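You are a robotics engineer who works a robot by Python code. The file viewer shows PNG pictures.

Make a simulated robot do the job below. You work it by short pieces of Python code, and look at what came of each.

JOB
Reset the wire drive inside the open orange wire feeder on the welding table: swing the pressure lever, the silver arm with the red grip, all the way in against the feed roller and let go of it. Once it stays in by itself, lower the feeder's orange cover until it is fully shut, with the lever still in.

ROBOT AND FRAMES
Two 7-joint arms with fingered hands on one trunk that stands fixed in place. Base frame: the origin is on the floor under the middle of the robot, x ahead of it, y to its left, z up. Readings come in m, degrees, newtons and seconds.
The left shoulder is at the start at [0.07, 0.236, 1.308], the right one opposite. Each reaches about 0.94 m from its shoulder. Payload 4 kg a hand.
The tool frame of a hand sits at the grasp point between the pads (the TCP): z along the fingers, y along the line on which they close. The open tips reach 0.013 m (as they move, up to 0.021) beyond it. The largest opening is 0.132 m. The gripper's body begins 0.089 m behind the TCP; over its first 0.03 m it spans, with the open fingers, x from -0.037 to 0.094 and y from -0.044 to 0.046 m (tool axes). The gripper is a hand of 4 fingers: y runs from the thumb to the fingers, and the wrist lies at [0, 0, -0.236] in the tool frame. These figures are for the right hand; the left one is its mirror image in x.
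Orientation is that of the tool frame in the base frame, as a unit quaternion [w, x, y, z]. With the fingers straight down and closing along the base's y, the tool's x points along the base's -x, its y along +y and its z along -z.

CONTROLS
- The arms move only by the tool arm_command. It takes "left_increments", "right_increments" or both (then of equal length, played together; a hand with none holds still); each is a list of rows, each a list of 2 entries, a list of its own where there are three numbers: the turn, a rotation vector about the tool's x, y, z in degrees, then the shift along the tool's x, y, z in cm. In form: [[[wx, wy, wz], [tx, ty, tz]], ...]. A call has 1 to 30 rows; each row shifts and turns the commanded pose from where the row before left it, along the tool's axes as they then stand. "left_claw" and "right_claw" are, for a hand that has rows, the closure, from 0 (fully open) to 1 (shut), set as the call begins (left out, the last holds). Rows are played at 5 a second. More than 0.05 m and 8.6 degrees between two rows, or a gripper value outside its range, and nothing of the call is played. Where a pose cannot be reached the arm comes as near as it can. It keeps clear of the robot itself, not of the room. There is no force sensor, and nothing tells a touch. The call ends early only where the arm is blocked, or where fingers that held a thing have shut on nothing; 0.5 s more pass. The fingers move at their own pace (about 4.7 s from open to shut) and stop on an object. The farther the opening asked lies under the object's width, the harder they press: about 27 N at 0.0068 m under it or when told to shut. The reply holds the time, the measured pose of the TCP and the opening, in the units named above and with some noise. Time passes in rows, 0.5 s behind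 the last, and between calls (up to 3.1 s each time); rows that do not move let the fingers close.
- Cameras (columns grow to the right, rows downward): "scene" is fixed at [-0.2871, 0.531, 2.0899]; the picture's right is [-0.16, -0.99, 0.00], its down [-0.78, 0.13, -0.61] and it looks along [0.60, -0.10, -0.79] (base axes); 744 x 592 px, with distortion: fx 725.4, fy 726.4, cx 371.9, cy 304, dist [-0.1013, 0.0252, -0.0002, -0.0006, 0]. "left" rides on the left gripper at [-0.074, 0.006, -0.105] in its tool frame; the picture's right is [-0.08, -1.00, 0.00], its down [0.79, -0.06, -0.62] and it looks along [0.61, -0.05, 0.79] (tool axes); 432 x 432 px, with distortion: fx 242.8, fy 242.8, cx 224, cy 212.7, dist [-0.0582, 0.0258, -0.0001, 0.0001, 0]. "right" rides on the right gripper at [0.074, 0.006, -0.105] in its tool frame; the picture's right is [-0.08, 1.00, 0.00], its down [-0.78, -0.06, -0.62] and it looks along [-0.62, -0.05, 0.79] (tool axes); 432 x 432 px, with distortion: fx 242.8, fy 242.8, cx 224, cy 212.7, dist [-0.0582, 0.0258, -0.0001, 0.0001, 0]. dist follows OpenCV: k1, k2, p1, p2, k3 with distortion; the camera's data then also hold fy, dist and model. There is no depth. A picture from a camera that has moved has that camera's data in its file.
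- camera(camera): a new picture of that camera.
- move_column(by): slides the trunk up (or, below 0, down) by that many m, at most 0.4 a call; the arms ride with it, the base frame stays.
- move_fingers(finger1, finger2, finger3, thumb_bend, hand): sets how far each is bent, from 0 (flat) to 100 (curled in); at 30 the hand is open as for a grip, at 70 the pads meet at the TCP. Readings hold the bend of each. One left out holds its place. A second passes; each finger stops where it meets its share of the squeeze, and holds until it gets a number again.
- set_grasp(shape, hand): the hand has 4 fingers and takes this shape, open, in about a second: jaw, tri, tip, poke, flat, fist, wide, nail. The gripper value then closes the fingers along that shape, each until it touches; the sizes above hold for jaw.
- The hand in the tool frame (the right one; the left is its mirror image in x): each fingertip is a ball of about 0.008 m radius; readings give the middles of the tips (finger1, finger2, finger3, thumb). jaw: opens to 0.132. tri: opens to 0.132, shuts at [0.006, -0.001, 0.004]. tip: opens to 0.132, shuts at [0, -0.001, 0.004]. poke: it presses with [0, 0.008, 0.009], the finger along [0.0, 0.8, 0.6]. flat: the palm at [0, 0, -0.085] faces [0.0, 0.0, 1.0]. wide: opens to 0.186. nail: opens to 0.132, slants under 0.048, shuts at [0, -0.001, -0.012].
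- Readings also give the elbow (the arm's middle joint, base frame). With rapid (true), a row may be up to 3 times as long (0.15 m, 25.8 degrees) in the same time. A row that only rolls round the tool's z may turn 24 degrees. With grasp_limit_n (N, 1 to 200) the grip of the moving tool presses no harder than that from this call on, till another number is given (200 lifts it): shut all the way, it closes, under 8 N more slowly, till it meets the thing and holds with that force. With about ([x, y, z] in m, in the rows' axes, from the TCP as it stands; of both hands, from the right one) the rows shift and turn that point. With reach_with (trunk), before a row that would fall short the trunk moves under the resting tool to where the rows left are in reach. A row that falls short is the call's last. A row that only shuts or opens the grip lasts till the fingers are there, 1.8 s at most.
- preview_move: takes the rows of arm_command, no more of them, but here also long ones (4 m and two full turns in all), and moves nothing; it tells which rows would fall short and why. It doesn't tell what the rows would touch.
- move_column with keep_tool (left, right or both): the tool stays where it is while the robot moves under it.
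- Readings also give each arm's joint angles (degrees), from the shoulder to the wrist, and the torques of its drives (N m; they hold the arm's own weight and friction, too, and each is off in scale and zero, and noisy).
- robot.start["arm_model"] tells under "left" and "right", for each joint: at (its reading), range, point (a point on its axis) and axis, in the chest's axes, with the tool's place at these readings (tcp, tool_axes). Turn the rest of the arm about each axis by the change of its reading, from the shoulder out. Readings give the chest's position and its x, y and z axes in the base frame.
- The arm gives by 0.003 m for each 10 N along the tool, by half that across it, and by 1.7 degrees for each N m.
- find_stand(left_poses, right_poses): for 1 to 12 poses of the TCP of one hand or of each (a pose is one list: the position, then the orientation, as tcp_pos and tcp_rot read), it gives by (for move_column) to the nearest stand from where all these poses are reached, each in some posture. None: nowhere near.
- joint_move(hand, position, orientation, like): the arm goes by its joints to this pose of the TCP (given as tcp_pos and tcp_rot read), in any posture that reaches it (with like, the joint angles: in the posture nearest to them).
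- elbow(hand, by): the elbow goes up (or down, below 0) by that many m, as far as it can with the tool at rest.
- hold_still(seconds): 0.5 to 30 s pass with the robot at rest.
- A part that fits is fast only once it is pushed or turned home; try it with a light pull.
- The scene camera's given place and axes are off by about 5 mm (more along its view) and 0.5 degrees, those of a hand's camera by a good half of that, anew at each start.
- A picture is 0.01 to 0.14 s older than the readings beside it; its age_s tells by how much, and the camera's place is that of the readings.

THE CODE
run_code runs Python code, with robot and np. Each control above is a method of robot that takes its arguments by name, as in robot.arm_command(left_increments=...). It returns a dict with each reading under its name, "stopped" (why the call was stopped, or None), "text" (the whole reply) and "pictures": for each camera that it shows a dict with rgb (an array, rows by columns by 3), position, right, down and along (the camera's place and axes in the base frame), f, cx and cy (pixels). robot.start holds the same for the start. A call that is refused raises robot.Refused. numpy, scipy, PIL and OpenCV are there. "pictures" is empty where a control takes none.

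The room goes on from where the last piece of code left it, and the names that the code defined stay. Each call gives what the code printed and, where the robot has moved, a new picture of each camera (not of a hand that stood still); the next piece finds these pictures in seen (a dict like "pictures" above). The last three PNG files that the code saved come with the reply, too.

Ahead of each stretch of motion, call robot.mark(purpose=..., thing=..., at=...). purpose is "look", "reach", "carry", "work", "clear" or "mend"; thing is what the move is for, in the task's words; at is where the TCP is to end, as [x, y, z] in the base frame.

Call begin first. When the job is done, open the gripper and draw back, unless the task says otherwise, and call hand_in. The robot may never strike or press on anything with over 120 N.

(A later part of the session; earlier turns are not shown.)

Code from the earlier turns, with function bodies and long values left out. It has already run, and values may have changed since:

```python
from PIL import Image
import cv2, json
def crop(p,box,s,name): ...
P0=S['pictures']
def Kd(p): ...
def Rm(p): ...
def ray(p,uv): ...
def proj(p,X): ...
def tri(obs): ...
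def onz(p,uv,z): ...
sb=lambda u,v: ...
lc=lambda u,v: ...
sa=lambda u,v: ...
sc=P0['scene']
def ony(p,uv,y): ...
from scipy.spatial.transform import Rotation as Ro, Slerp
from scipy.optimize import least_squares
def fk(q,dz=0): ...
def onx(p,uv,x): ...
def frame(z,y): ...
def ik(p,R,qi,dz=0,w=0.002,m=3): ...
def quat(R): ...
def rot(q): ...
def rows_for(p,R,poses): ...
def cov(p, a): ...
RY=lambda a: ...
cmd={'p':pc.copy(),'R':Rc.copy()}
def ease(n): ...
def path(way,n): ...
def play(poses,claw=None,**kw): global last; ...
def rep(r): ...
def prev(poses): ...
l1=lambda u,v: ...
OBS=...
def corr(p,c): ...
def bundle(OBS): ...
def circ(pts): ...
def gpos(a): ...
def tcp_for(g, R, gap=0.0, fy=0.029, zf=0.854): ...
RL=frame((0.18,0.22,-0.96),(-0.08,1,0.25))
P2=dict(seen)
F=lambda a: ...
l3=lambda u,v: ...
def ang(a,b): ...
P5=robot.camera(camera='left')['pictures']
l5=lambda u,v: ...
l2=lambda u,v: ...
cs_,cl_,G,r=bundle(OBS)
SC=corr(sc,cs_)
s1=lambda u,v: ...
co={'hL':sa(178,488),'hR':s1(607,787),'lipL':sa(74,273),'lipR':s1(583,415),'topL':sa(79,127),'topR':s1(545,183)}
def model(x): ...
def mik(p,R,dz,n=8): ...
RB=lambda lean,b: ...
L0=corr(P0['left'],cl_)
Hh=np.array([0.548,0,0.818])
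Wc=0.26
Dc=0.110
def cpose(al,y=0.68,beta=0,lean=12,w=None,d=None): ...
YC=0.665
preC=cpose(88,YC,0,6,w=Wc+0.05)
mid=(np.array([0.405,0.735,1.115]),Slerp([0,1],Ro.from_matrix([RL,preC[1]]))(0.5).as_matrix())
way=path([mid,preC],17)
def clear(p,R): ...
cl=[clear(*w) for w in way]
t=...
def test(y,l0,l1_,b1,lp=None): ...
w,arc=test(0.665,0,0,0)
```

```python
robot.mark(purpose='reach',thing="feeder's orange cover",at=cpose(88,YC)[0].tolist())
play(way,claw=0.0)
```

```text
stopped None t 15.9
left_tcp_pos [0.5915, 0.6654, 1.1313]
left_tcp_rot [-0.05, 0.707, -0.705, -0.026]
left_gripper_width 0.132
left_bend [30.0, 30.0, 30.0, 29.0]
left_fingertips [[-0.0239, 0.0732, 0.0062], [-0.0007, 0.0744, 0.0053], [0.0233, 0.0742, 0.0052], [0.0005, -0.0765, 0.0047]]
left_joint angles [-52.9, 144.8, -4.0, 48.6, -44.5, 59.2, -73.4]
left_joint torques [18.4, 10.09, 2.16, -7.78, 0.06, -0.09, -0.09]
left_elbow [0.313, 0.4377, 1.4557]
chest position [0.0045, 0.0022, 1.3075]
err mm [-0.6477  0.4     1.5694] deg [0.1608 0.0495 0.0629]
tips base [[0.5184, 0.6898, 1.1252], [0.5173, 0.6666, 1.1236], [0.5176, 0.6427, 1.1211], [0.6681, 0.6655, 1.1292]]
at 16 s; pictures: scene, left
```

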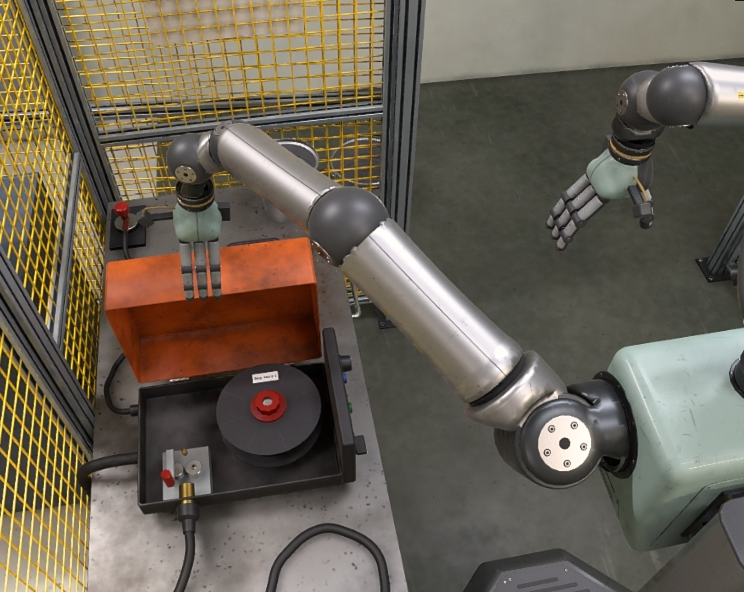

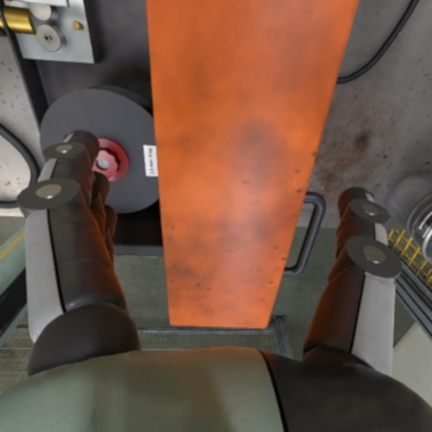

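```python
P6=dict(seen)
crop(P6['left'],(130,150,370,360),4,'a.png')
crop(P6['scene'],(95,225,335,405),4,'b.png')
img=P6['left']['rgb'].astype(float);m=(img[...,0]-img[...,2])
edgeL=[];edgeR=[]
for v in range(10,320,20):
    row=m[v-1:v+2].mean(0);c=230;th=0.5*np.median(row[190:250])
    i=c
    while row[i]>th:i-=1
    edgeL.append((i+(th-row[i])/(row[i+1]-row[i]),v));i=c
    while row[i]>th:i+=1
    edgeR.append((i-(th-row[i])/(row[i-1]-row[i]),v))
for nm,L in (('raw',P6['left']),('corr',corr(P6['left'],cl_))):
    print(nm,tri([(L,(170,325)),(SC,co['lipR'])]),tri([(L,(267,329)),(SC,co['topR'])]))
    for z in (1.065,1.075,1.085):
        a=np.array([onz(L,e,z) for e in edgeL]);b=np.array([onz(L,e,z+0.003) for e in edgeR])
        print(z,np.polyfit(a[:,1]-YC,a[:,0],1),np.polyfit(b[:,1]-YC,b[:,0],1),onz(L,(170,325),z))
    print('handle',tri([(L,(320,201)),(SC,s1(155,218))]),tri([(L,(300,271)),(SC,s1(380,196))]))
    print({k:proj(L,G[k])[0] for k in ('feed roller','brass guide','plate far R','spool knob')})
tips=np.array(last['left_fingertips'])@rot(last['left_tcp_rot']).T+last['left_tcp_pos']
print((proj(SC,tips)+.5-[95,225])*4)
crop(P6['left'],(0,0,180,200),5,'c.png')
```

```text
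raw (array([0.5438, 0.466 , 1.0744]), [np.float64(0.002371589965956841), np.float64(0.00237158996595685)]) (array([0.6575, 0.4654, 1.0777]), [np.float64(0.003274709250996399), np.float64(0.0032747092509962075)])
1.065 [-0.0014  0.5421] [-0.0024  0.6641] [0.5431 0.448  1.065 ]
1.075 [-0.0014  0.5443] [-0.0024  0.6594] [0.5453 0.4636 1.075 ]
1.085 [-0.0014  0.5465] [-0.0024  0.6548] [0.5474 0.4792 1.085 ]
handle (array([0.6964, 0.6169, 1.0385]), [np.float64(0.0011934351974787459), np.float64(0.0011934351974790846)]) (array([0.6931, 0.5277, 1.0435]), [np.float64(0.002835308045610373), np.float64(0.002835308045610703)])
{'feed roller': array([43.3308, 37.9251]), 'brass guide': array([71.9891, 25.9301]), 'plate far R': array([89.0834, 63.3928]), 'spool knob': array([ 97.3332, 164.9449])}
corr (array([0.5415, 0.465 , 1.0815]), [np.float64(0.005285896268103951), np.float64(0.005285896268103922)]) (array([0.6531, 0.4653, 1.0862]), [np.float64(0.005810626565496137), np.float64(0.005810626565496075)])
1.065 [0.009  0.5419] [-0.0024  0.6662] [0.5406 0.4311 1.065 ]
1.075 [0.009  0.5442] [-0.0024  0.6615] [0.5429 0.4473 1.075 ]
1.085 [0.009  0.5464] [-0.0024  0.6569] [0.5452 0.4634 1.085 ]
handle (array([0.6902, 0.615 , 1.049 ]), [np.float64(0.0016871958971436535), np.float64(0.0016871958971434102)]) (array([0.6874, 0.5271, 1.0533]), [np.float64(0.005425843758073714), np.float64(0.0054258437580738785)])
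{'feed roller': array([41.2858, 30.4777]), 'brass guide': array([69.9807, 18.0407]), 'plate far R': array([87.8903, 56.5123]), 'spool knob': array([ 97.4794, 158.8755])}
[[370.1644 268.4057]
 [425.3668 265.3814]
 [482.2032 260.7804]
 [412.9364   2.493 ]]
at 16 s; pictures: a.png, b.png, c.png
```

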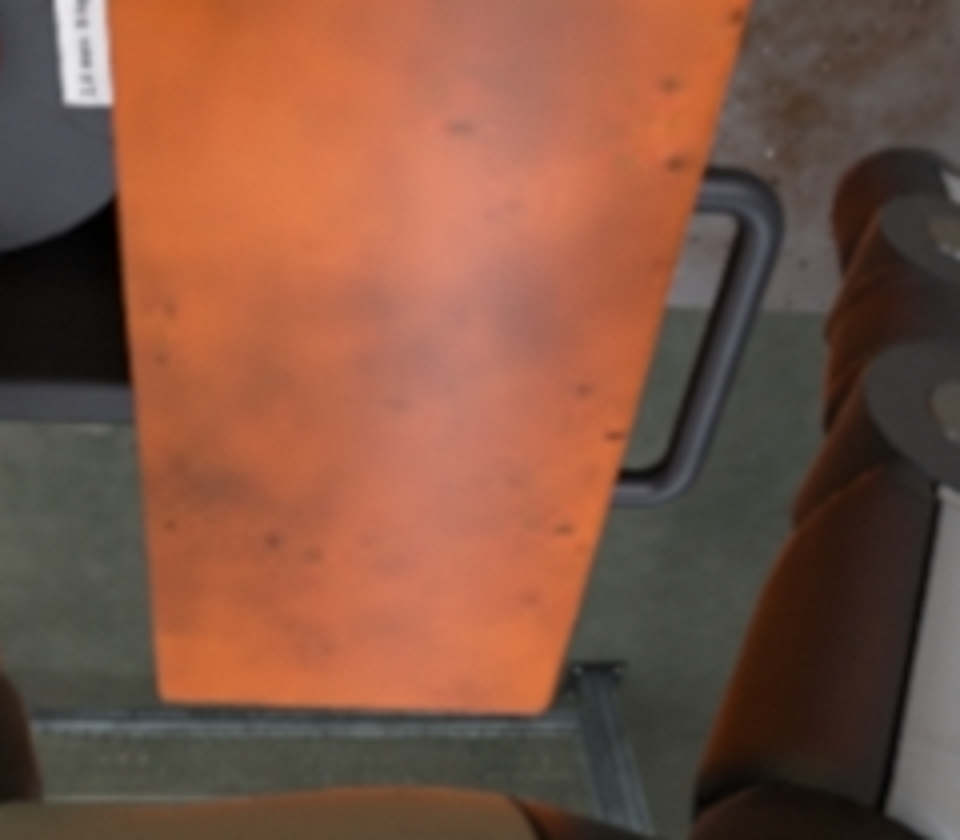

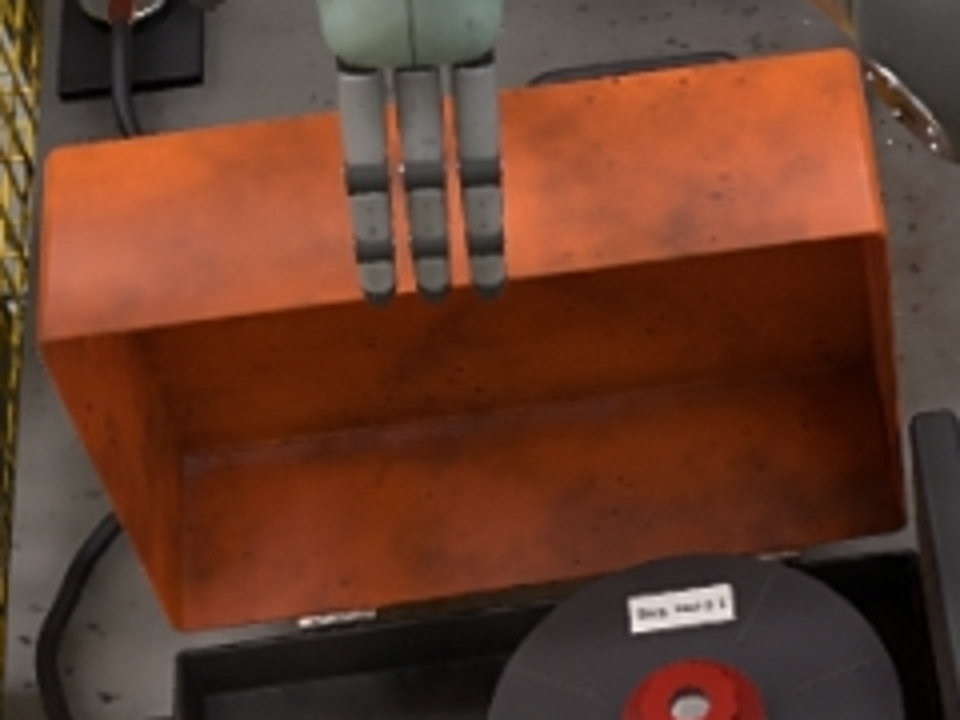

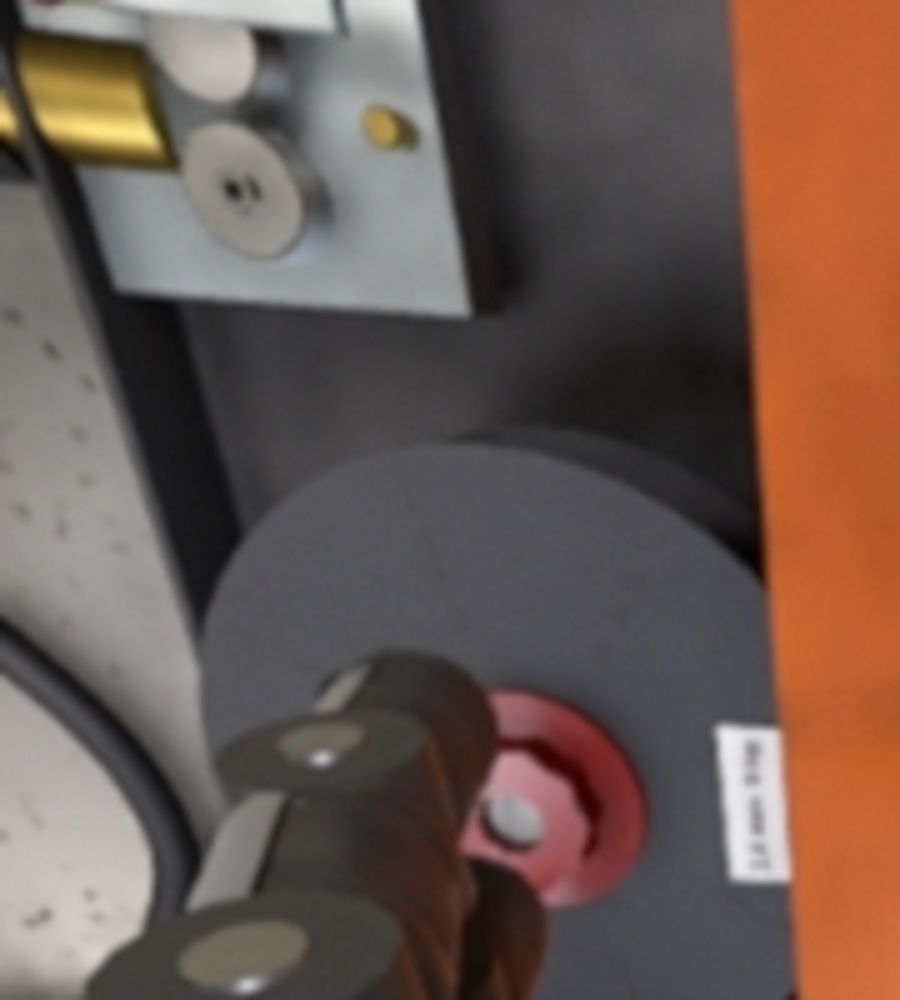

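```python
c6=lambda u,v:(u/5-.5,v/5-.5);a6=lambda u,v:(130+u/4-.5,150+v/4-.5);b6=lambda u,v:(95+u/4-.5,225+v/4-.5)
O2={k:list(v) for k,v in OBS.items()}
for k,uv in {'feed roller':(243,190),'brass guide':(380,126),'plate far R':(470,317),'spool knob':(515,818)}.items(): O2[k].append(('l',P6['left'],c6(*uv)))
O2['lipR']=[('s',sc,b6(887,233)),('l',P6['left'],a6(160,700))]
O2['topR']=[('s',sc,b6(856,47)),('l',P6['left'],a6(551,717))]
known=[(tips[0],b6(377,286)),(tips[1],b6(433,284)),(tips[2],b6(488,280))]
def bundle2(OBS,known):
    ks=list(OBS);X0=np.array([tri([(p,uv) for _,p,uv in OBS[k]])[0] for k in ks])
    ids=sorted({id(p) for v in OBS.values() for n,p,_ in v if n=='l'});n=len(ids)
    def f(x):
        E=x[12:12+6*n].reshape(-1,6);X=x[12+6*n:].reshape(-1,3)
        r=[x[:3]/np.radians(.5),x[3:6]/[.005,.005,.01],x[6:9]/np.radians(.3),x[9:12]/.003,(E[:,:3]/np.radians(.15)).ravel(),(E[:,3:]/.0006).ravel()]
        cache={}
        for k,Xi in zip(ks,X):
            for nm,p,uv in OBS[k]:
                if id(p) not in cache: cache[id(p)]=corr(p,x[:6] if nm=='s' else x[6:12]+E[ids.index(id(p))])
                r.append((proj(cache[id(p)],Xi)[0]-uv)/0.6)
        for Xi,uv in known:r.append((proj(cache[id(sc)],Xi)[0]-uv)/1.0)
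        return np.concatenate(r)
    r=least_squares(f,np.r_[np.zeros(12+6*n),X0.ravel()],loss='soft_l1',x_scale=0.01)
    return r.x[:6],r.x[6:12],dict(zip(ks,r.x[12+6*n:].reshape(-1,3))),r
cs_,cl_,G,r=bundle2(O2,known)
print(np.degrees(cs_[:3]),cs_[3:],np.degrees(cl_[:3]),cl_[3:],np.abs(r.fun).max())
for k in G:print(k,G[k])
SC=corr(sc,cs_);zr_=G['box corner near L'][2]
for k,uv in {'nearL':sb(115,640),'nearR':sa(787,762),'farL':sa(178,503),'hingeL':sa(298,480),'hingeR':sa(630,432),'cover hinge L':sa(180,487),'cover hinge R':s1(606,785)}.items(): print(k,onz(SC,uv,zr_))
r=least_squares(lambda x:np.concatenate([proj(SC,model(x)[k])[0]-co[k] for k in co]),[.55,.85,.47,.26,.11,1.57,0])
print(r.x,np.degrees(r.x[5:]),r.fun);print(model(r.x));MX=r.x
```

```text
[0.4093 1.0957 0.0253] [ 0.0014 -0.0028 -0.005 ] [-0.2612  0.1036 -0.1208] [ 0.0012  0.0009 -0.003 ] 2.191428683485863
grip top [0.3309 0.8216 0.8734]
grip base [0.3308 0.822  0.8329]
lever end L [0.3916 0.7874 0.8328]
lever end R [0.3843 0.7767 0.833 ]
feed roller [0.3502 0.7415 0.8247]
brass guide [0.3893 0.7594 0.8193]
plate far R [0.3994 0.7149 0.8051]
plate far L [0.3988 0.8045 0.8059]
box corner near L [0.2915 0.8459 0.8195]
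spool knob [0.4261 0.5864 0.8987]
box corner near R [0.2963 0.4655 0.8111]
lipR [0.5471 0.4683 1.0814]
topR [0.6609 0.4682 1.0855]
nearL [0.291  0.8456 0.8195]
nearR [0.2925 0.4651 0.8195]
farL [0.548  0.8482 0.8195]
hingeL [0.5535 0.7659 0.8195]
hingeR [0.5556 0.5357 0.8195]
cover hinge L [0.5608 0.847  0.8195]
cover hinge R [0.5623 0.469  0.8195]
[0.563  0.849  0.4681 0.2603 0.1119 1.5262 0.0042] [87.4437  0.2394] [ 0.1168  0.076   0.1875 -0.1413 -0.2249 -0.0336  0.042   0.0477  0.1271 -0.066  -0.2108  0.1108]
{'hL': array([0.5623, 0.849 , 0.816 ]), 'hR': array([0.5638, 0.4681, 0.816 ]), 'lipL': array([0.5506, 0.8489, 1.0761]), 'lipR': array([0.5522, 0.4681, 1.0761]), 'topL': array([0.6624, 0.8494, 1.0811]), 'topR': array([0.664 , 0.4685, 1.0811])}
at 16 s; pictures: none, as the robot has not moved
```

```python
Hh=np.array([0.554,0,0.821]);Wc=0.259;Dc=0.115
g=cpose(88,YC,0,4,w=Wc-0.011,d=0.056);print(g[0])
via=(np.array([g[0][0]-0.002,YC,1.105]),RB(5,2))
robot.mark(purpose='reach',thing="feeder's orange cover",at=g[0].tolist())
play(path([via,g],7))
```

```text
[0.6013 0.665  1.0708]
stopped None t 18.4
left_tcp_pos [0.6014, 0.6636, 1.072]
left_tcp_rot [-0.038, 0.707, -0.706, -0.015]
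left_gripper_width 0.132
left_bend [30.0, 30.0, 30.0, 29.0]
left_fingertips [[-0.0239, 0.0732, 0.0062], [-0.0007, 0.0744, 0.0053], [0.0233, 0.0742, 0.0052], [0.0005, -0.0765, 0.0047]]
left_joint angles [-60.1, 142.6, 0.0, 46.2, -39.7, 57.4, -70.0]
left_joint torques [19.17, 8.08, 1.55, -7.61, -0.06, -0.05, -0.19]
left_elbow [0.3265, 0.4463, 1.4179]
chest position [0.0047, 0.0023, 1.3075]
err mm [ 0.0892 -1.4     1.1967] deg [0.2958 0.1345 0.0211]
tips base [[0.5284, 0.6879, 1.0652], [0.5272, 0.6647, 1.0643], [0.5275, 0.6407, 1.0627], [0.678, 0.6635, 1.0698]]
at 18 s; pictures: scene, left
```

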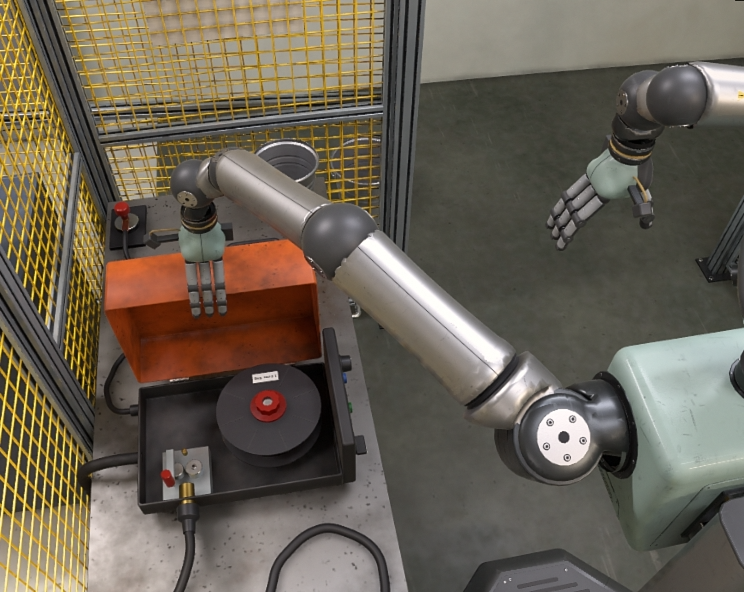

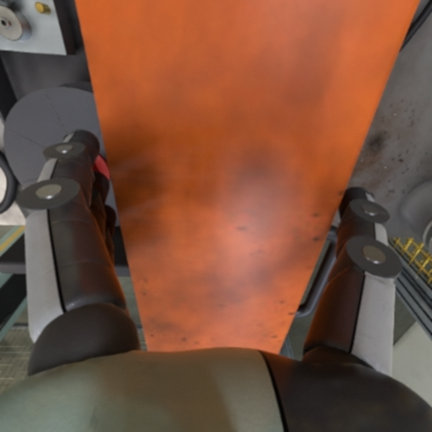

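```python
P7=dict(seen)
def edges(p,vs=range(10,330,20)):
    img=p['rgb'].astype(float);m=(img[...,0]-img[...,2])/(img.sum(2)+30);eL=[];eR=[]
    for v in vs:
        row=m[v-1:v+2].mean(0);c=230;th=0.5*np.median(row[190:250]);i=c
        while i>0 and row[i]>th:i-=1
        eL.append((i+.5,v));i=c
        while i<431 and row[i]>th:i+=1
        eR.append((i-.5,v))
    return np.array(eL),np.array(eR)
e7=edges(P7['left']);e6=edges(P6['left'],range(10,320,20));print(e7[0][:,0],e7[1][:,0])
for z in (1.072,1.076,1.08,1.084):
    o=[]
    for P,e in ((P6,e6),(P7,e7)):
        L=corr(P['left'],cl_);a=np.median([onz(L,u,z)[0] for u in e[0]]);b=np.median([onz(L,u,z+.004)[0] for u in e[1]]);o+=[a,b,b-a]
    print(z,np.array(o))
def C(a,beta=0,lean=4): return cpose(a,YC,beta,lean,w=Wc-0.012,d=0.056)
arc=[C(88-(88-35)*s) for s in ease(20)]
prev(arc+[C(a) for a in (28,21,14,7)])
```

```text
[ 75.5  79.5  83.5  87.5  91.5  96.5 100.5 104.5  88.5 112.5 116.5 118.5 122.5 128.5 132.5 137.5] [416.5 409.5 399.5 391.5 383.5 376.5 368.5 360.5 354.5 347.5 349.5 329.5 321.5 314.5 306.5 298.5]
1.072 [0.5437 0.6637 0.1199 0.5409 0.6653 0.1244]
1.076 [0.5446 0.6618 0.1172 0.5427 0.6626 0.12  ]
1.08 [0.5455 0.6599 0.1144 0.5444 0.6599 0.1155]
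1.084 [0.5464 0.658  0.1116 0.5462 0.6573 0.111 ]
left hand would fall short: row 24 (row 24: joint 3, 5 at its end (1 is at the shoulder); short by 0.029 m and 7.0 degrees; another posture of the arm reaches the last pose; with reach_with the robot looks for a place from which the rows are in reach)
left fingertips at the last pose, as now bent (base frame): [[0.311, 0.687, 0.834], [0.312, 0.664, 0.833], [0.313, 0.641, 0.833], [0.329, 0.664, 0.983]]
at 18 s; pictures: scene
```

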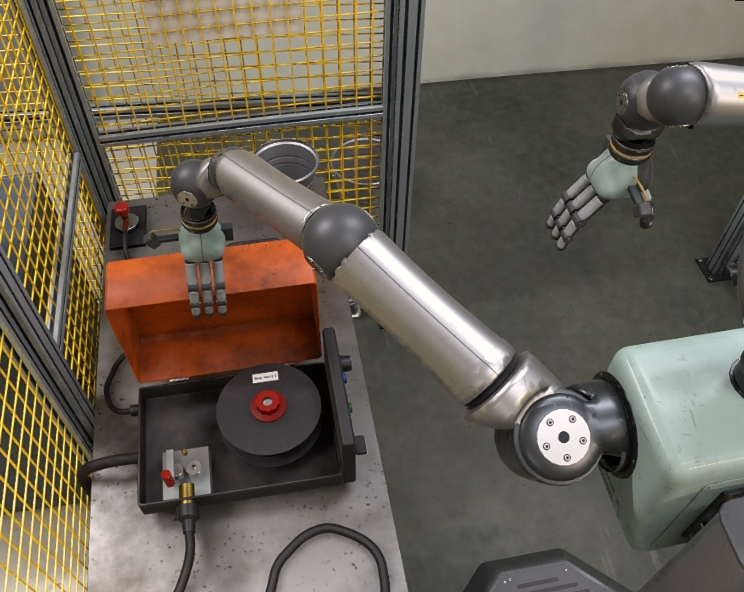

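```python
Wc=0.261
def C(a,beta=0,lean=4): return cpose(a,YC,beta,lean,w=Wc-0.013,d=0.056)
robot.mark(purpose='work',thing="feeder's orange cover",at=C(42)[0].tolist())
play([C(88-(88-42)*s) for s in ease(16)])
def cover_in_tool(p):
    e=edges(p,range(10,130,20));e2=edges(p,range(250,340,20));print(e[0][:,0],e2[0][:,0],e[1][:,0],e2[1][:,0])
```

```text
stopped None t 22.6
left_tcp_pos [0.4067, 0.6633, 1.0289]
left_tcp_rot [-0.309, 0.656, -0.636, 0.265]
left_gripper_width 0.1314
left_bend [30.0, 30.0, 30.0, 30.0]
left_fingertips [[-0.0239, 0.0732, 0.0062], [-0.0002, 0.0739, 0.0055], [0.0233, 0.0742, 0.0052], [0.0004, -0.0747, 0.0036]]
left_joint angles [32.8, 121.3, -80.8, 110.2, 7.0, 6.1, -83.9]
left_joint torques [1.21, 16.52, 8.4, -3.29, 1.88, -0.11, -0.09]
left_elbow [-0.0119, 0.5483, 1.44]
chest position [0.0035, 0.003, 1.3088]
err mm [-0.4714 -1.7     0.3395] deg [-0.0812  0.0903 -0.0401]
tips base [[0.361, 0.6875, 0.9715], [0.3612, 0.6638, 0.9704], [0.362, 0.6404, 0.9693], [0.4595, 0.6632, 1.0819]]
at 23 s; pictures: scene, left
```

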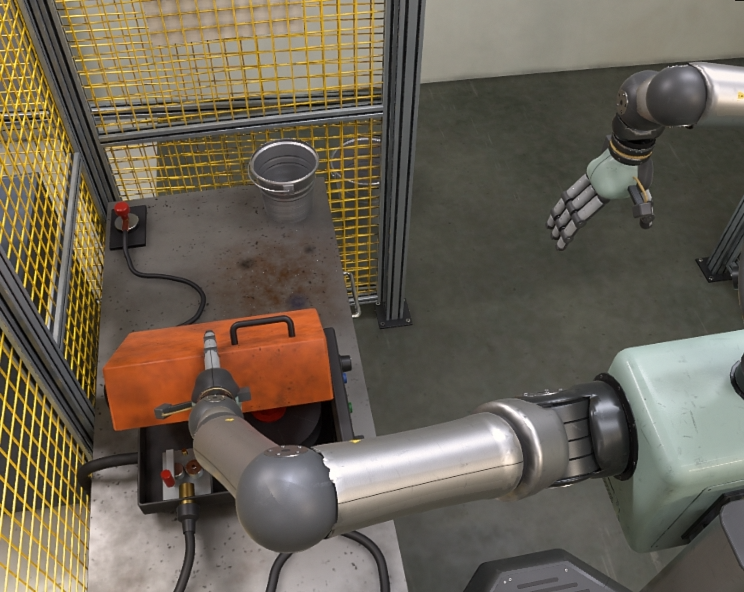

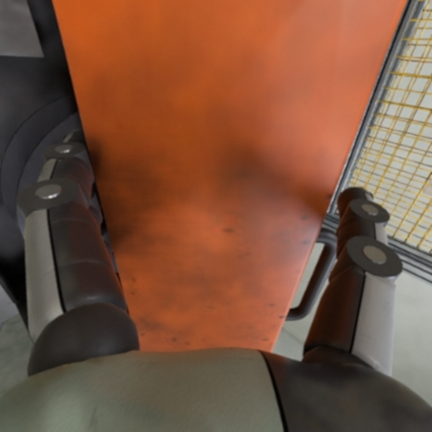

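```python
P8=dict(seen);L8=corr(P8['left'],cl_)
e8=edges(P8['left'],list(range(10,130,20))+list(range(270,340,20)));print(e8[0][:,0],e8[1][:,0])
pm=np.array(last['left_tcp_pos']);Rmz=rot(last['left_tcp_rot'])
def line_xz(L,es):
    o=np.array(L['position']);d=np.array([ray(L,u)[1] for u in es]);a=np.arctan2(d[:,2],d[:,0]);return o[[0,2]],np.median(a),np.degrees(a.std())
o,a1,s1_=line_xz(L8,e8[0]);o,a2,s2_=line_xz(L8,e8[1]);print(o,np.degrees([a1,a2]),s1_,s2_)
L7=corr(P7['left'],cl_)
for al in (39,40,41,42):
    n=np.array([np.sin(np.radians(al)),np.cos(np.radians(al))]);d1=np.array([np.cos(a1),np.sin(a1)]);d2=np.array([np.cos(a2),np.sin(a2)])
    t=np.linalg.solve(np.c_[-d1,d2],0.1122*n);lip=o+t[0]*d1
    print(al,lip,np.linalg.norm(lip-Hh[[0,2]]),np.degrees(np.arctan2(lip[1]-Hh[2],Hh[0]-lip[0])),Rmz.T@(np.array([lip[0],YC,lip[1]])-pm))
print('scene lip L',ony(SC,(114,431),0.848),'top L',ony(SC,(105,367),0.848))
g8=np.clip((P8['left']['rgb']/255.)**0.55*255,0,255).astype(np.uint8);crop({'rgb':g8},(0,90,180,330),4,'a.png')
def Fp(xz,b,lean=0):
    R=RB(lean,b);return np.array([xz[0],YC,xz[1]])-R@np.array([0,0.074,0.0053]),R
def pol(r,a): return Hh[[0,2]]+r*np.array([-np.cos(np.radians(a)),np.sin(np.radians(a))])
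f0=(cmd['p']+cmd['R']@np.array([0,0.074,0.0053]))[[0,2]]-Hh[[0,2]];r0=np.linalg.norm(f0);a0=np.degrees(np.arctan2(f0[1],-f0[0]));print(r0,a0)
arc2=[Fp(pol(r0+(0.247-r0)*s,a0+(5.0-a0)*s),48+20*s,4*(1-s)) for s in ease(15)]
print(pol(0.247,5.0))
prev(arc2+[Fp((0.292,0.829),68),Fp((0.28,0.82),68),Fp((0.25,0.83),68)])
```

```text
[ 52.5  57.5  62.5  66.5  71.5  76.5 117.5 116.5 126.5 136.5] [402.5 394.5 386.5 378.5 371.5 363.5 293.5 292.5 291.5 278.5]
[0.3179 1.1017] [-71.2511 -12.3707] 0.6971990300155302 0.9240197144323982
39 [0.3556 0.9907] 0.2611259835368638 40.54254205398101 [-0.0026  0.0626 -0.0122]
40 [0.3552 0.9917] 0.2620233261501911 40.659017526113246 [-0.0026  0.0621 -0.0131]
41 [0.3549 0.9927] 0.26295222798946183 40.77860627625505 [-0.0027  0.0616 -0.0141]
42 [0.3545 0.9938] 0.26391250593159393 40.90119694239997 [-0.0028  0.061  -0.015 ]
scene lip L [0.3562 0.848  0.9868] top L [0.4437 0.848  1.055 ]
0.24337945052880378 37.75861251793224
[0.3079 0.8425]
every row is in reach
left fingertips at the last pose, as now bent (base frame): [[0.251, 0.687, 0.83], [0.25, 0.664, 0.831], [0.25, 0.641, 0.831], [0.304, 0.664, 0.969]]
at 23 s; pictures: scene, a.png
```

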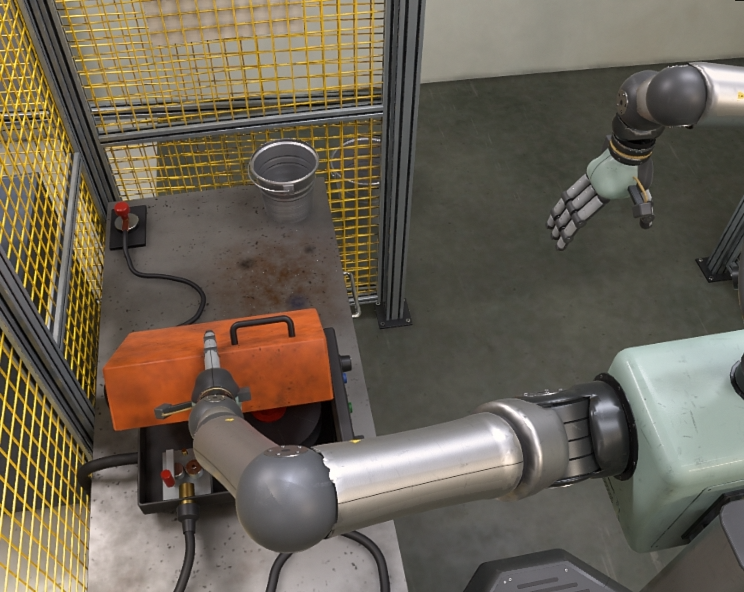

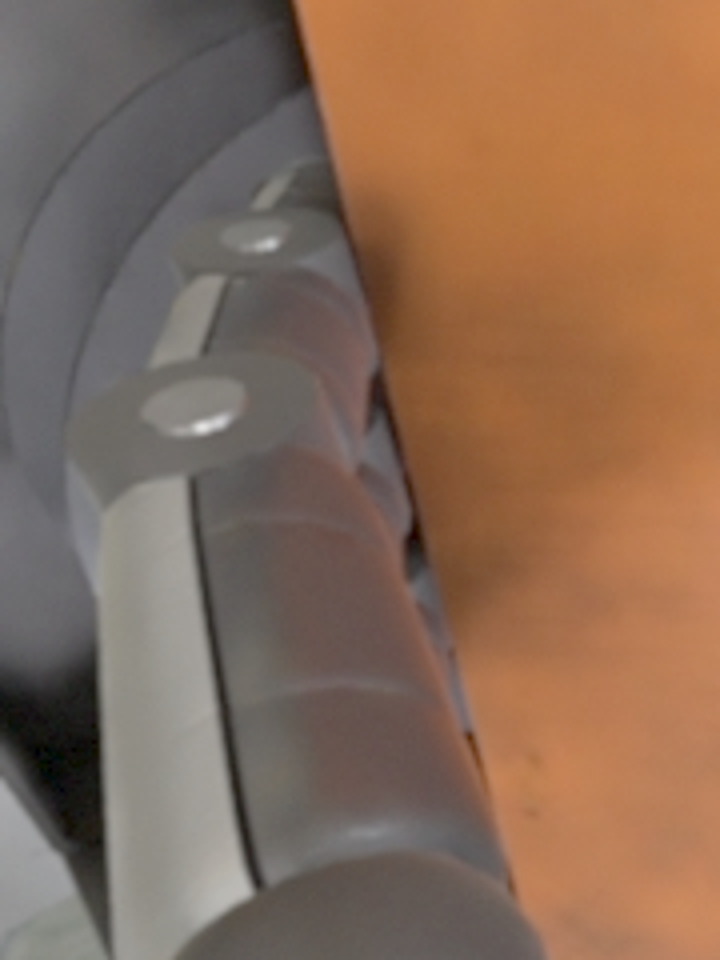

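```python
robot.mark(purpose='work',thing="feeder's orange cover",at=arc2[-1][0].tolist())
play(arc2)
```

```text
stopped None t 26.0
left_tcp_pos [0.3298, 0.6625, 0.913]
left_tcp_rot [0.393, -0.587, 0.587, -0.396]
left_gripper_width 0.1313
left_bend [30.0, 31.0, 29.0, 30.0]
left_fingertips [[-0.0225, 0.0735, 0.005], [-0.0001, 0.0728, 0.0054], [0.023, 0.0756, 0.0049], [0.0004, -0.0747, 0.0036]]
left_joint angles [41.2, 96.3, -131.9, 86.7, 69.1, 7.1, -84.0]
left_joint torques [0.98, 16.31, 4.1, -2.63, 3.36, -0.19, -0.17]
left_elbow [0.0441, 0.5839, 1.3053]
chest position [0.0022, 0.0033, 1.3085]
err mm [-0.9467 -2.5    -0.1245] deg [-0.2015  0.193  -0.1359]
tips base [[0.3067, 0.6848, 0.843], [0.3073, 0.6624, 0.8436], [0.3057, 0.6393, 0.8412], [0.3613, 0.6623, 0.9808]]
at 26 s; pictures: scene, left
```

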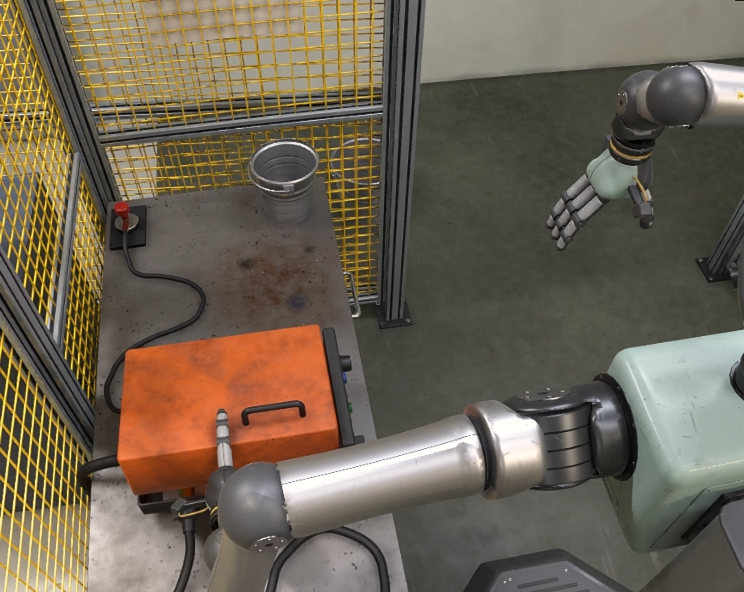

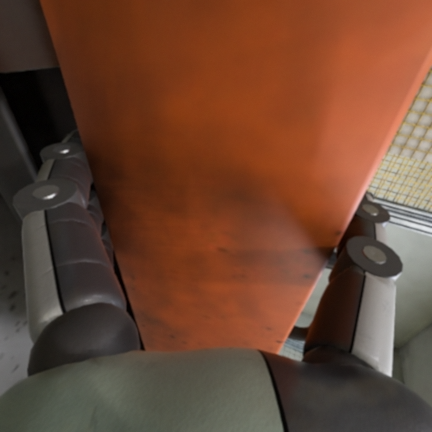

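```python
P9=dict(seen);L9=corr(P9['left'],cl_)
g9=np.clip((P9['left']['rgb']/255.)**0.45*255,0,255).astype(np.uint8)
im=cv2.resize(g9[0:330,0:200],None,fx=3,fy=3,interpolation=cv2.INTER_CUBIC)
for y in np.arange(0.5,0.76,0.01):
    u=(proj(L9,[0.291,y,0.8195])[0]+.5)*3;cv2.circle(im,(int(u[0]),int(u[1])),2,(0,255,0),-1)
Image.fromarray(im).save('a.png');print(L9['position'])
crop(P9['scene'],(100,400,260,540),6,'b.png')
print('scene lip L',ony(SC,(135,495),0.847))
```

```text
[0.2275 0.7404 0.9496]
scene lip L [0.3001 0.847  0.843 ]
at 26 s; pictures: a.png, b.png
```

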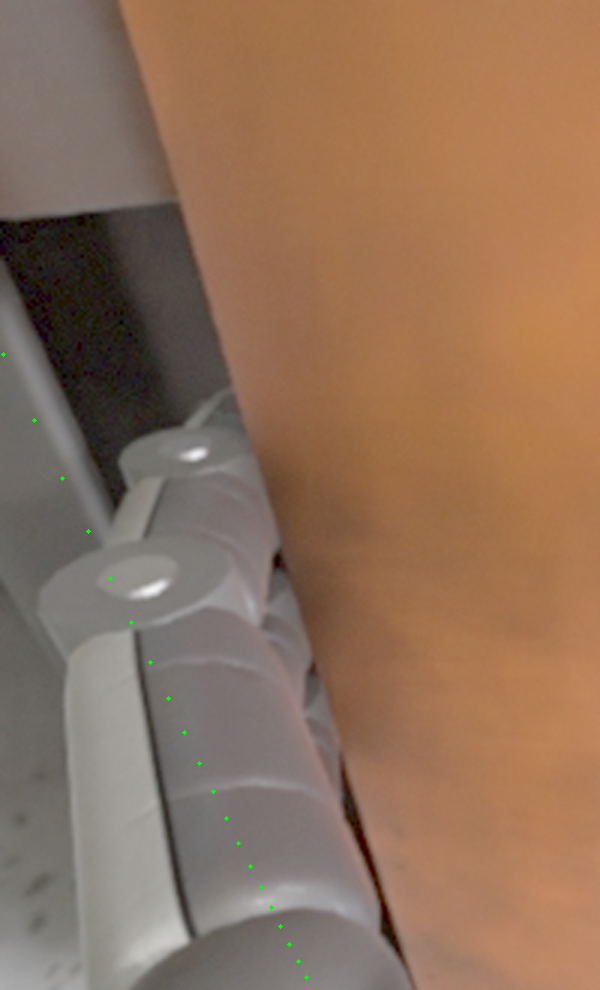

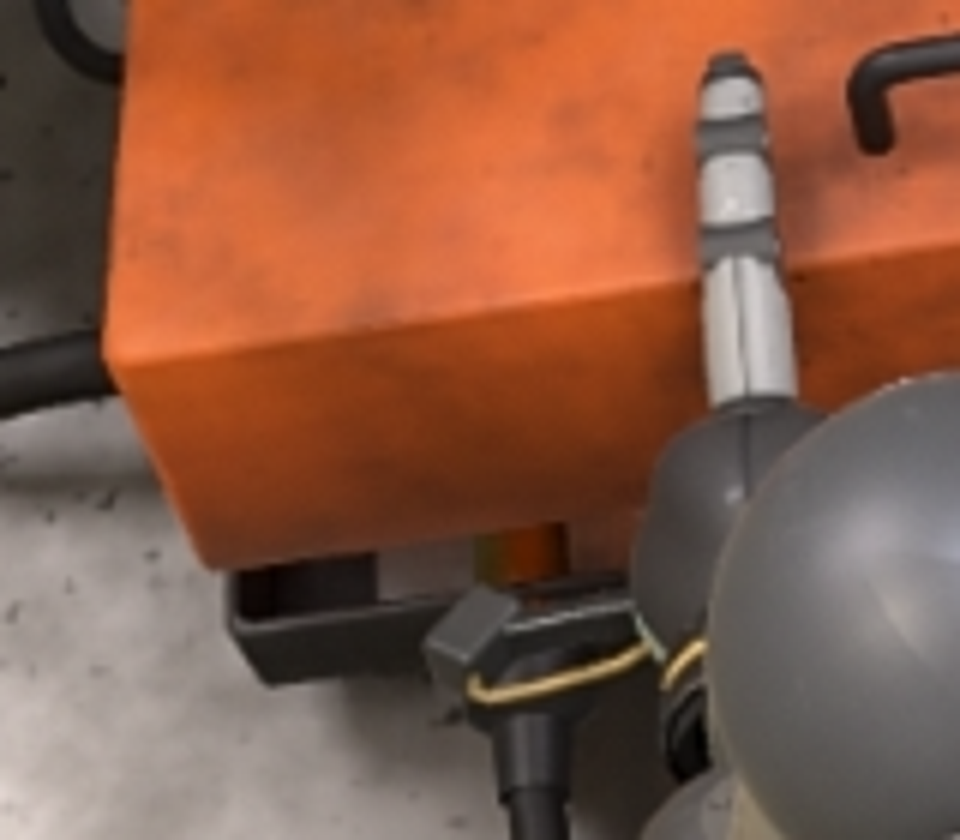

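```python
def xzline(p,uvs,c):
    L=corr(p,c);o,a,s=line_xz(L,uvs);return o,np.array([np.cos(a),np.sin(a)]),s
n9=lambda u,v:(u/3-.5,v/3-.5)
lines={'P9':xzline(P9['left'],[n9(15,325),n9(55,420),n9(100,520)],cl_),
'P5':xzline(P5['left'],[l5(150,787),l5(250,806),l5(420,842),l5(700,893),l5(900,930)],cl_),
'P2':xzline(P2['left'],[l2(150,717),l2(300,747)],cl_),
'P6':xzline(P6['left'],[c6(60,215),c6(130,440),c6(180,595)],cl_),
'S':xzline(sc,[sb(250,622),sb(700,553)],cs_)}
for k,(o,d,s) in lines.items(): print(k,o,d,round(s,2),[round(o[0]+d[0]*(z-o[1])/d[1],4) for z in (0.81,0.815,0.82,0.825)])
e9=edges(P9['left'],list(range(10,130,20)));e9b=edges(P9['left'],list(range(90,200,20)))
for nm,es in (('lip',e9[0]),('top',e9b[1])):
    o,d,s=xzline(P9['left'],es,cl_);print(nm,round(s,2),[(x,round(o[1]+d[1]*(x-o[0])/d[0],4)) for x in (0.292,0.295,0.298,0.31,0.315)])
g5=np.clip((P5['left']['rgb']/255.)**0.5*255,0,255).astype(np.uint8);crop({'rgb':g5},(170,30,330,210),6,'a.png')
```

```text
P9 [0.2275 0.9496] [ 0.4536 -0.8912] 0.11 [np.float64(0.2986), np.float64(0.296), np.float64(0.2935), np.float64(0.2909)]
P5 [0.3683 1.0658] [-0.2881 -0.9576] 0.22 [np.float64(0.2913), np.float64(0.2928), np.float64(0.2943), np.float64(0.2958)]
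P2 [0.371  0.9723] [-0.4575 -0.8892] 0.13 [np.float64(0.2875), np.float64(0.29), np.float64(0.2926), np.float64(0.2952)]
P6 [0.5828 1.2476] [-0.5606 -0.8281] 0.06 [np.float64(0.2865), np.float64(0.2899), np.float64(0.2933), np.float64(0.2967)]
S [-0.2881  2.0956] [ 0.4133 -0.9106] 0.02 [np.float64(0.2954), np.float64(0.2932), np.float64(0.2909), np.float64(0.2886)]
lip 0.11 [(0.292, np.float64(0.8645)), (0.295, np.float64(0.8606)), (0.298, np.float64(0.8566)), (0.31, np.float64(0.8408)), (0.315, np.float64(0.8342))]
top 0.48 [(0.292, np.float64(0.9661)), (0.295, np.float64(0.9668)), (0.298, np.float64(0.9676)), (0.31, np.float64(0.9707)), (0.315, np.float64(0.972))]
at 26 s; pictures: a.png
```

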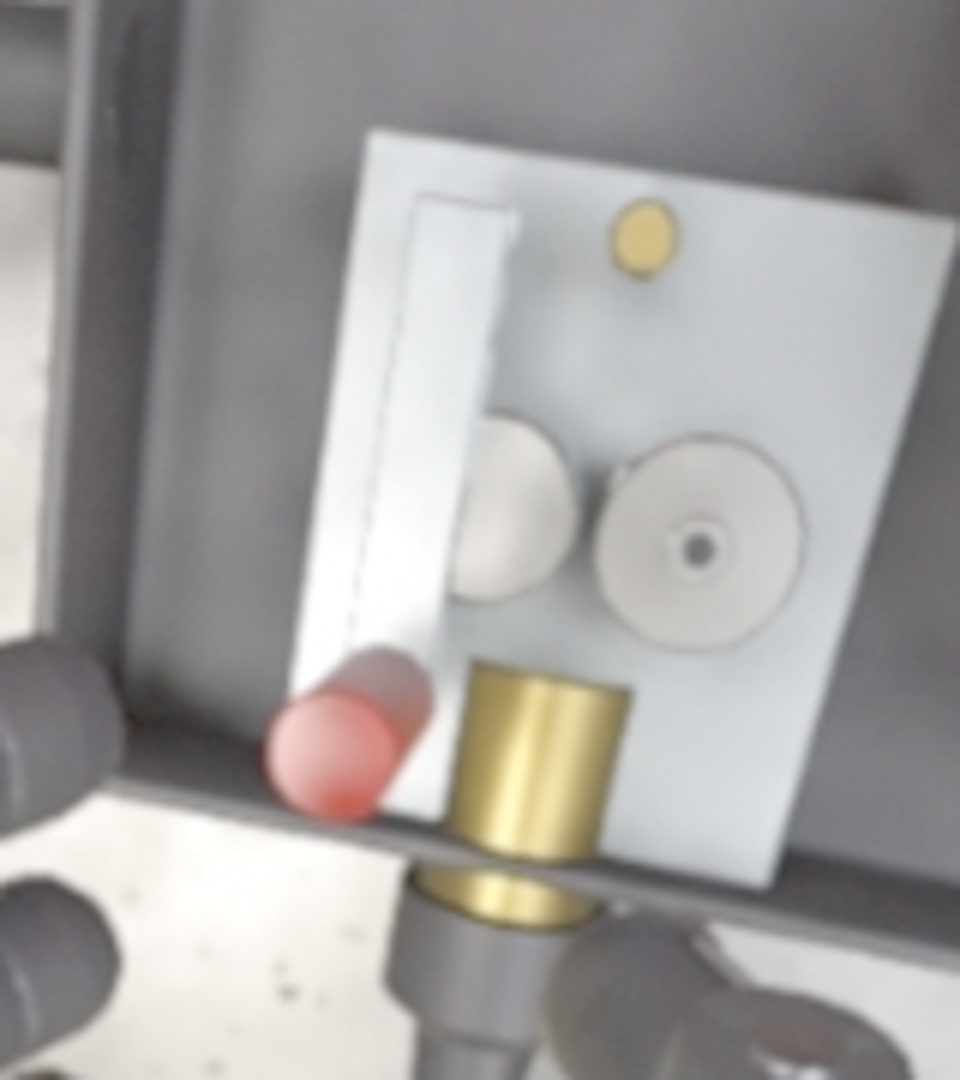

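```python
x0,z0=0.2945,0.820
pts=[(0.3068,0.841),(0.3045,0.838),(0.3018,0.835),(0.299,0.832),(0.2965,0.8297),(0.2942,0.8284)]+[(x0-0.0078*np.cos(np.radians(f)),z0+0.0078*np.sin(np.radians(f))) for f in (75,62,49,36,24,12,0)]+[(0.2863,0.8183),(0.285,0.817),(0.282,0.8168),(0.278,0.8175)]
ps=[Fp(p,68) for p in pts]
t=robot.preview_move(left_increments=rows_for(cmd['p'],cmd['R'],ps))['text'];print(t)
if 'every row is in reach' in t:
    robot.mark(purpose='work',thing="feeder's orange cover",at=ps[-1][0].tolist())
    play(ps)
```

```text
every row is in reach
left fingertips at the last pose, as now bent (base frame): [[0.278, 0.687, 0.818], [0.278, 0.664, 0.819], [0.277, 0.641, 0.817], [0.332, 0.664, 0.957]]
stopped None t 29.9
left_tcp_pos [0.3065, 0.6644, 0.8971]
left_tcp_rot [0.401, -0.581, 0.583, -0.402]
left_gripper_width 0.1317
left_bend [31.0, 31.0, 32.0, 30.0]
left_fingertips [[-0.0231, 0.0711, 0.0072], [0.0003, 0.0708, 0.0062], [0.0224, 0.0709, 0.0059], [0.0004, -0.0747, 0.0036]]
left_joint angles [35.9, 89.2, -138.2, 79.4, 81.6, 0.9, -80.0]
left_joint torques [-7.51, 12.63, -7.11, -1.48, -4.31, 0.64, -0.15]
left_elbow [0.0677, 0.5834, 1.2748]
chest position [0.0015, 0.0005, 1.3088]
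err mm [ 5.6932 -0.6     9.003 ] deg [ 0.0234 -1.2007 -0.1797]
tips base [[0.2881, 0.6876, 0.8281], [0.2872, 0.6642, 0.8287], [0.2868, 0.6421, 0.8287], [0.3364, 0.6639, 0.9657]]
at 30 s; pictures: scene, left
```

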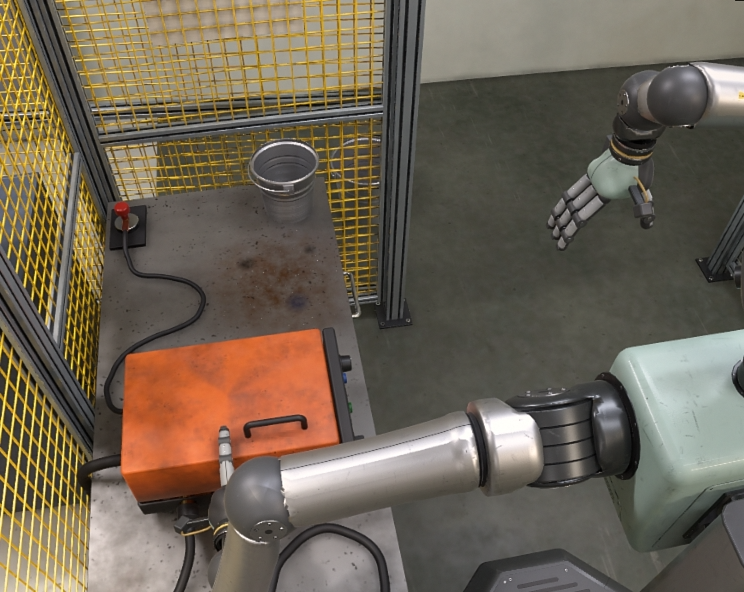

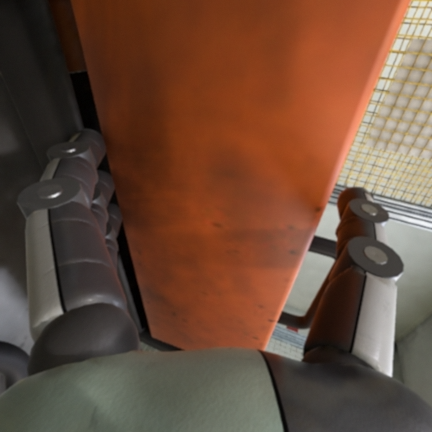

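```python
print(last['text'][:300]);P10=dict(seen)
pts=[(0.2795,0.8205),(0.280,0.823),(0.2795,0.8245),(0.2785,0.8255),(0.277,0.8262),(0.2745,0.827),(0.271,0.828),(0.267,0.829),(0.264,0.830)]
ps=[Fp(p,67.5) for p in pts]
robot.mark(purpose='clear',thing="feeder's orange cover",at=ps[-1][0].tolist())
play(ps)
P11=robot.camera(camera='left')['pictures']
gam=lambda p:{'rgb':np.clip((p['rgb']/255.)**0.5*255,0,255).astype(np.uint8)}
Image.fromarray(cv2.resize(np.hstack([gam(P10['left'])['rgb'][:360,:220],gam(P11['left'])['rgb'][:360,:220]]),None,fx=2.5,fy=2.5,interpolation=cv2.INTER_CUBIC)).save('a.png')
```

```text
t: 29.9
left_tcp_pos: [0.3065, 0.6644, 0.8971]
left_tcp_rot: [0.401, -0.581, 0.583, -0.402]
left_gripper_width: 0.1317
left_shape: jaw
left_bend: [31.0, 31.0, 32.0, 30.0]
left_fingertips: [[-0.0231, 0.0711, 0.0072], [0.0003, 0.0708, 0.0062], [0.0224, 0.0709, 0.0059], [0.0004, -0.0747, 0.0036]]
left_
stopped None t 32.0
left_tcp_pos [0.2872, 0.6643, 0.9018]
left_tcp_rot [0.392, -0.588, 0.589, -0.393]
left_gripper_width 0.1317
left_bend [30.0, 30.0, 30.0, 29.0]
left_fingertips [[-0.0224, 0.0738, 0.0046], [-0.0004, 0.074, 0.0046], [0.0229, 0.0735, 0.005], [0.0004, -0.0747, 0.0036]]
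left_joint angles [35.5, 92.1, -138.0, 82.5, 80.4, 3.1, -81.5]
left_joint torques [-1.21, 17.53, 0.26, -2.47, 2.07, -0.02, -0.18]
left_elbow [0.0558, 0.5847, 1.2874]
chest position [0.0021, 0.0022, 1.3084]
err mm [-0.222  -0.7     1.4047] deg [-0.0223  0.0974 -0.1123]
tips base [[0.2631, 0.6867, 0.8319], [0.263, 0.6647, 0.8317], [0.2635, 0.6414, 0.832], [0.3192, 0.6639, 0.9694]]
at 32 s; pictures: scene, left, a.png
```

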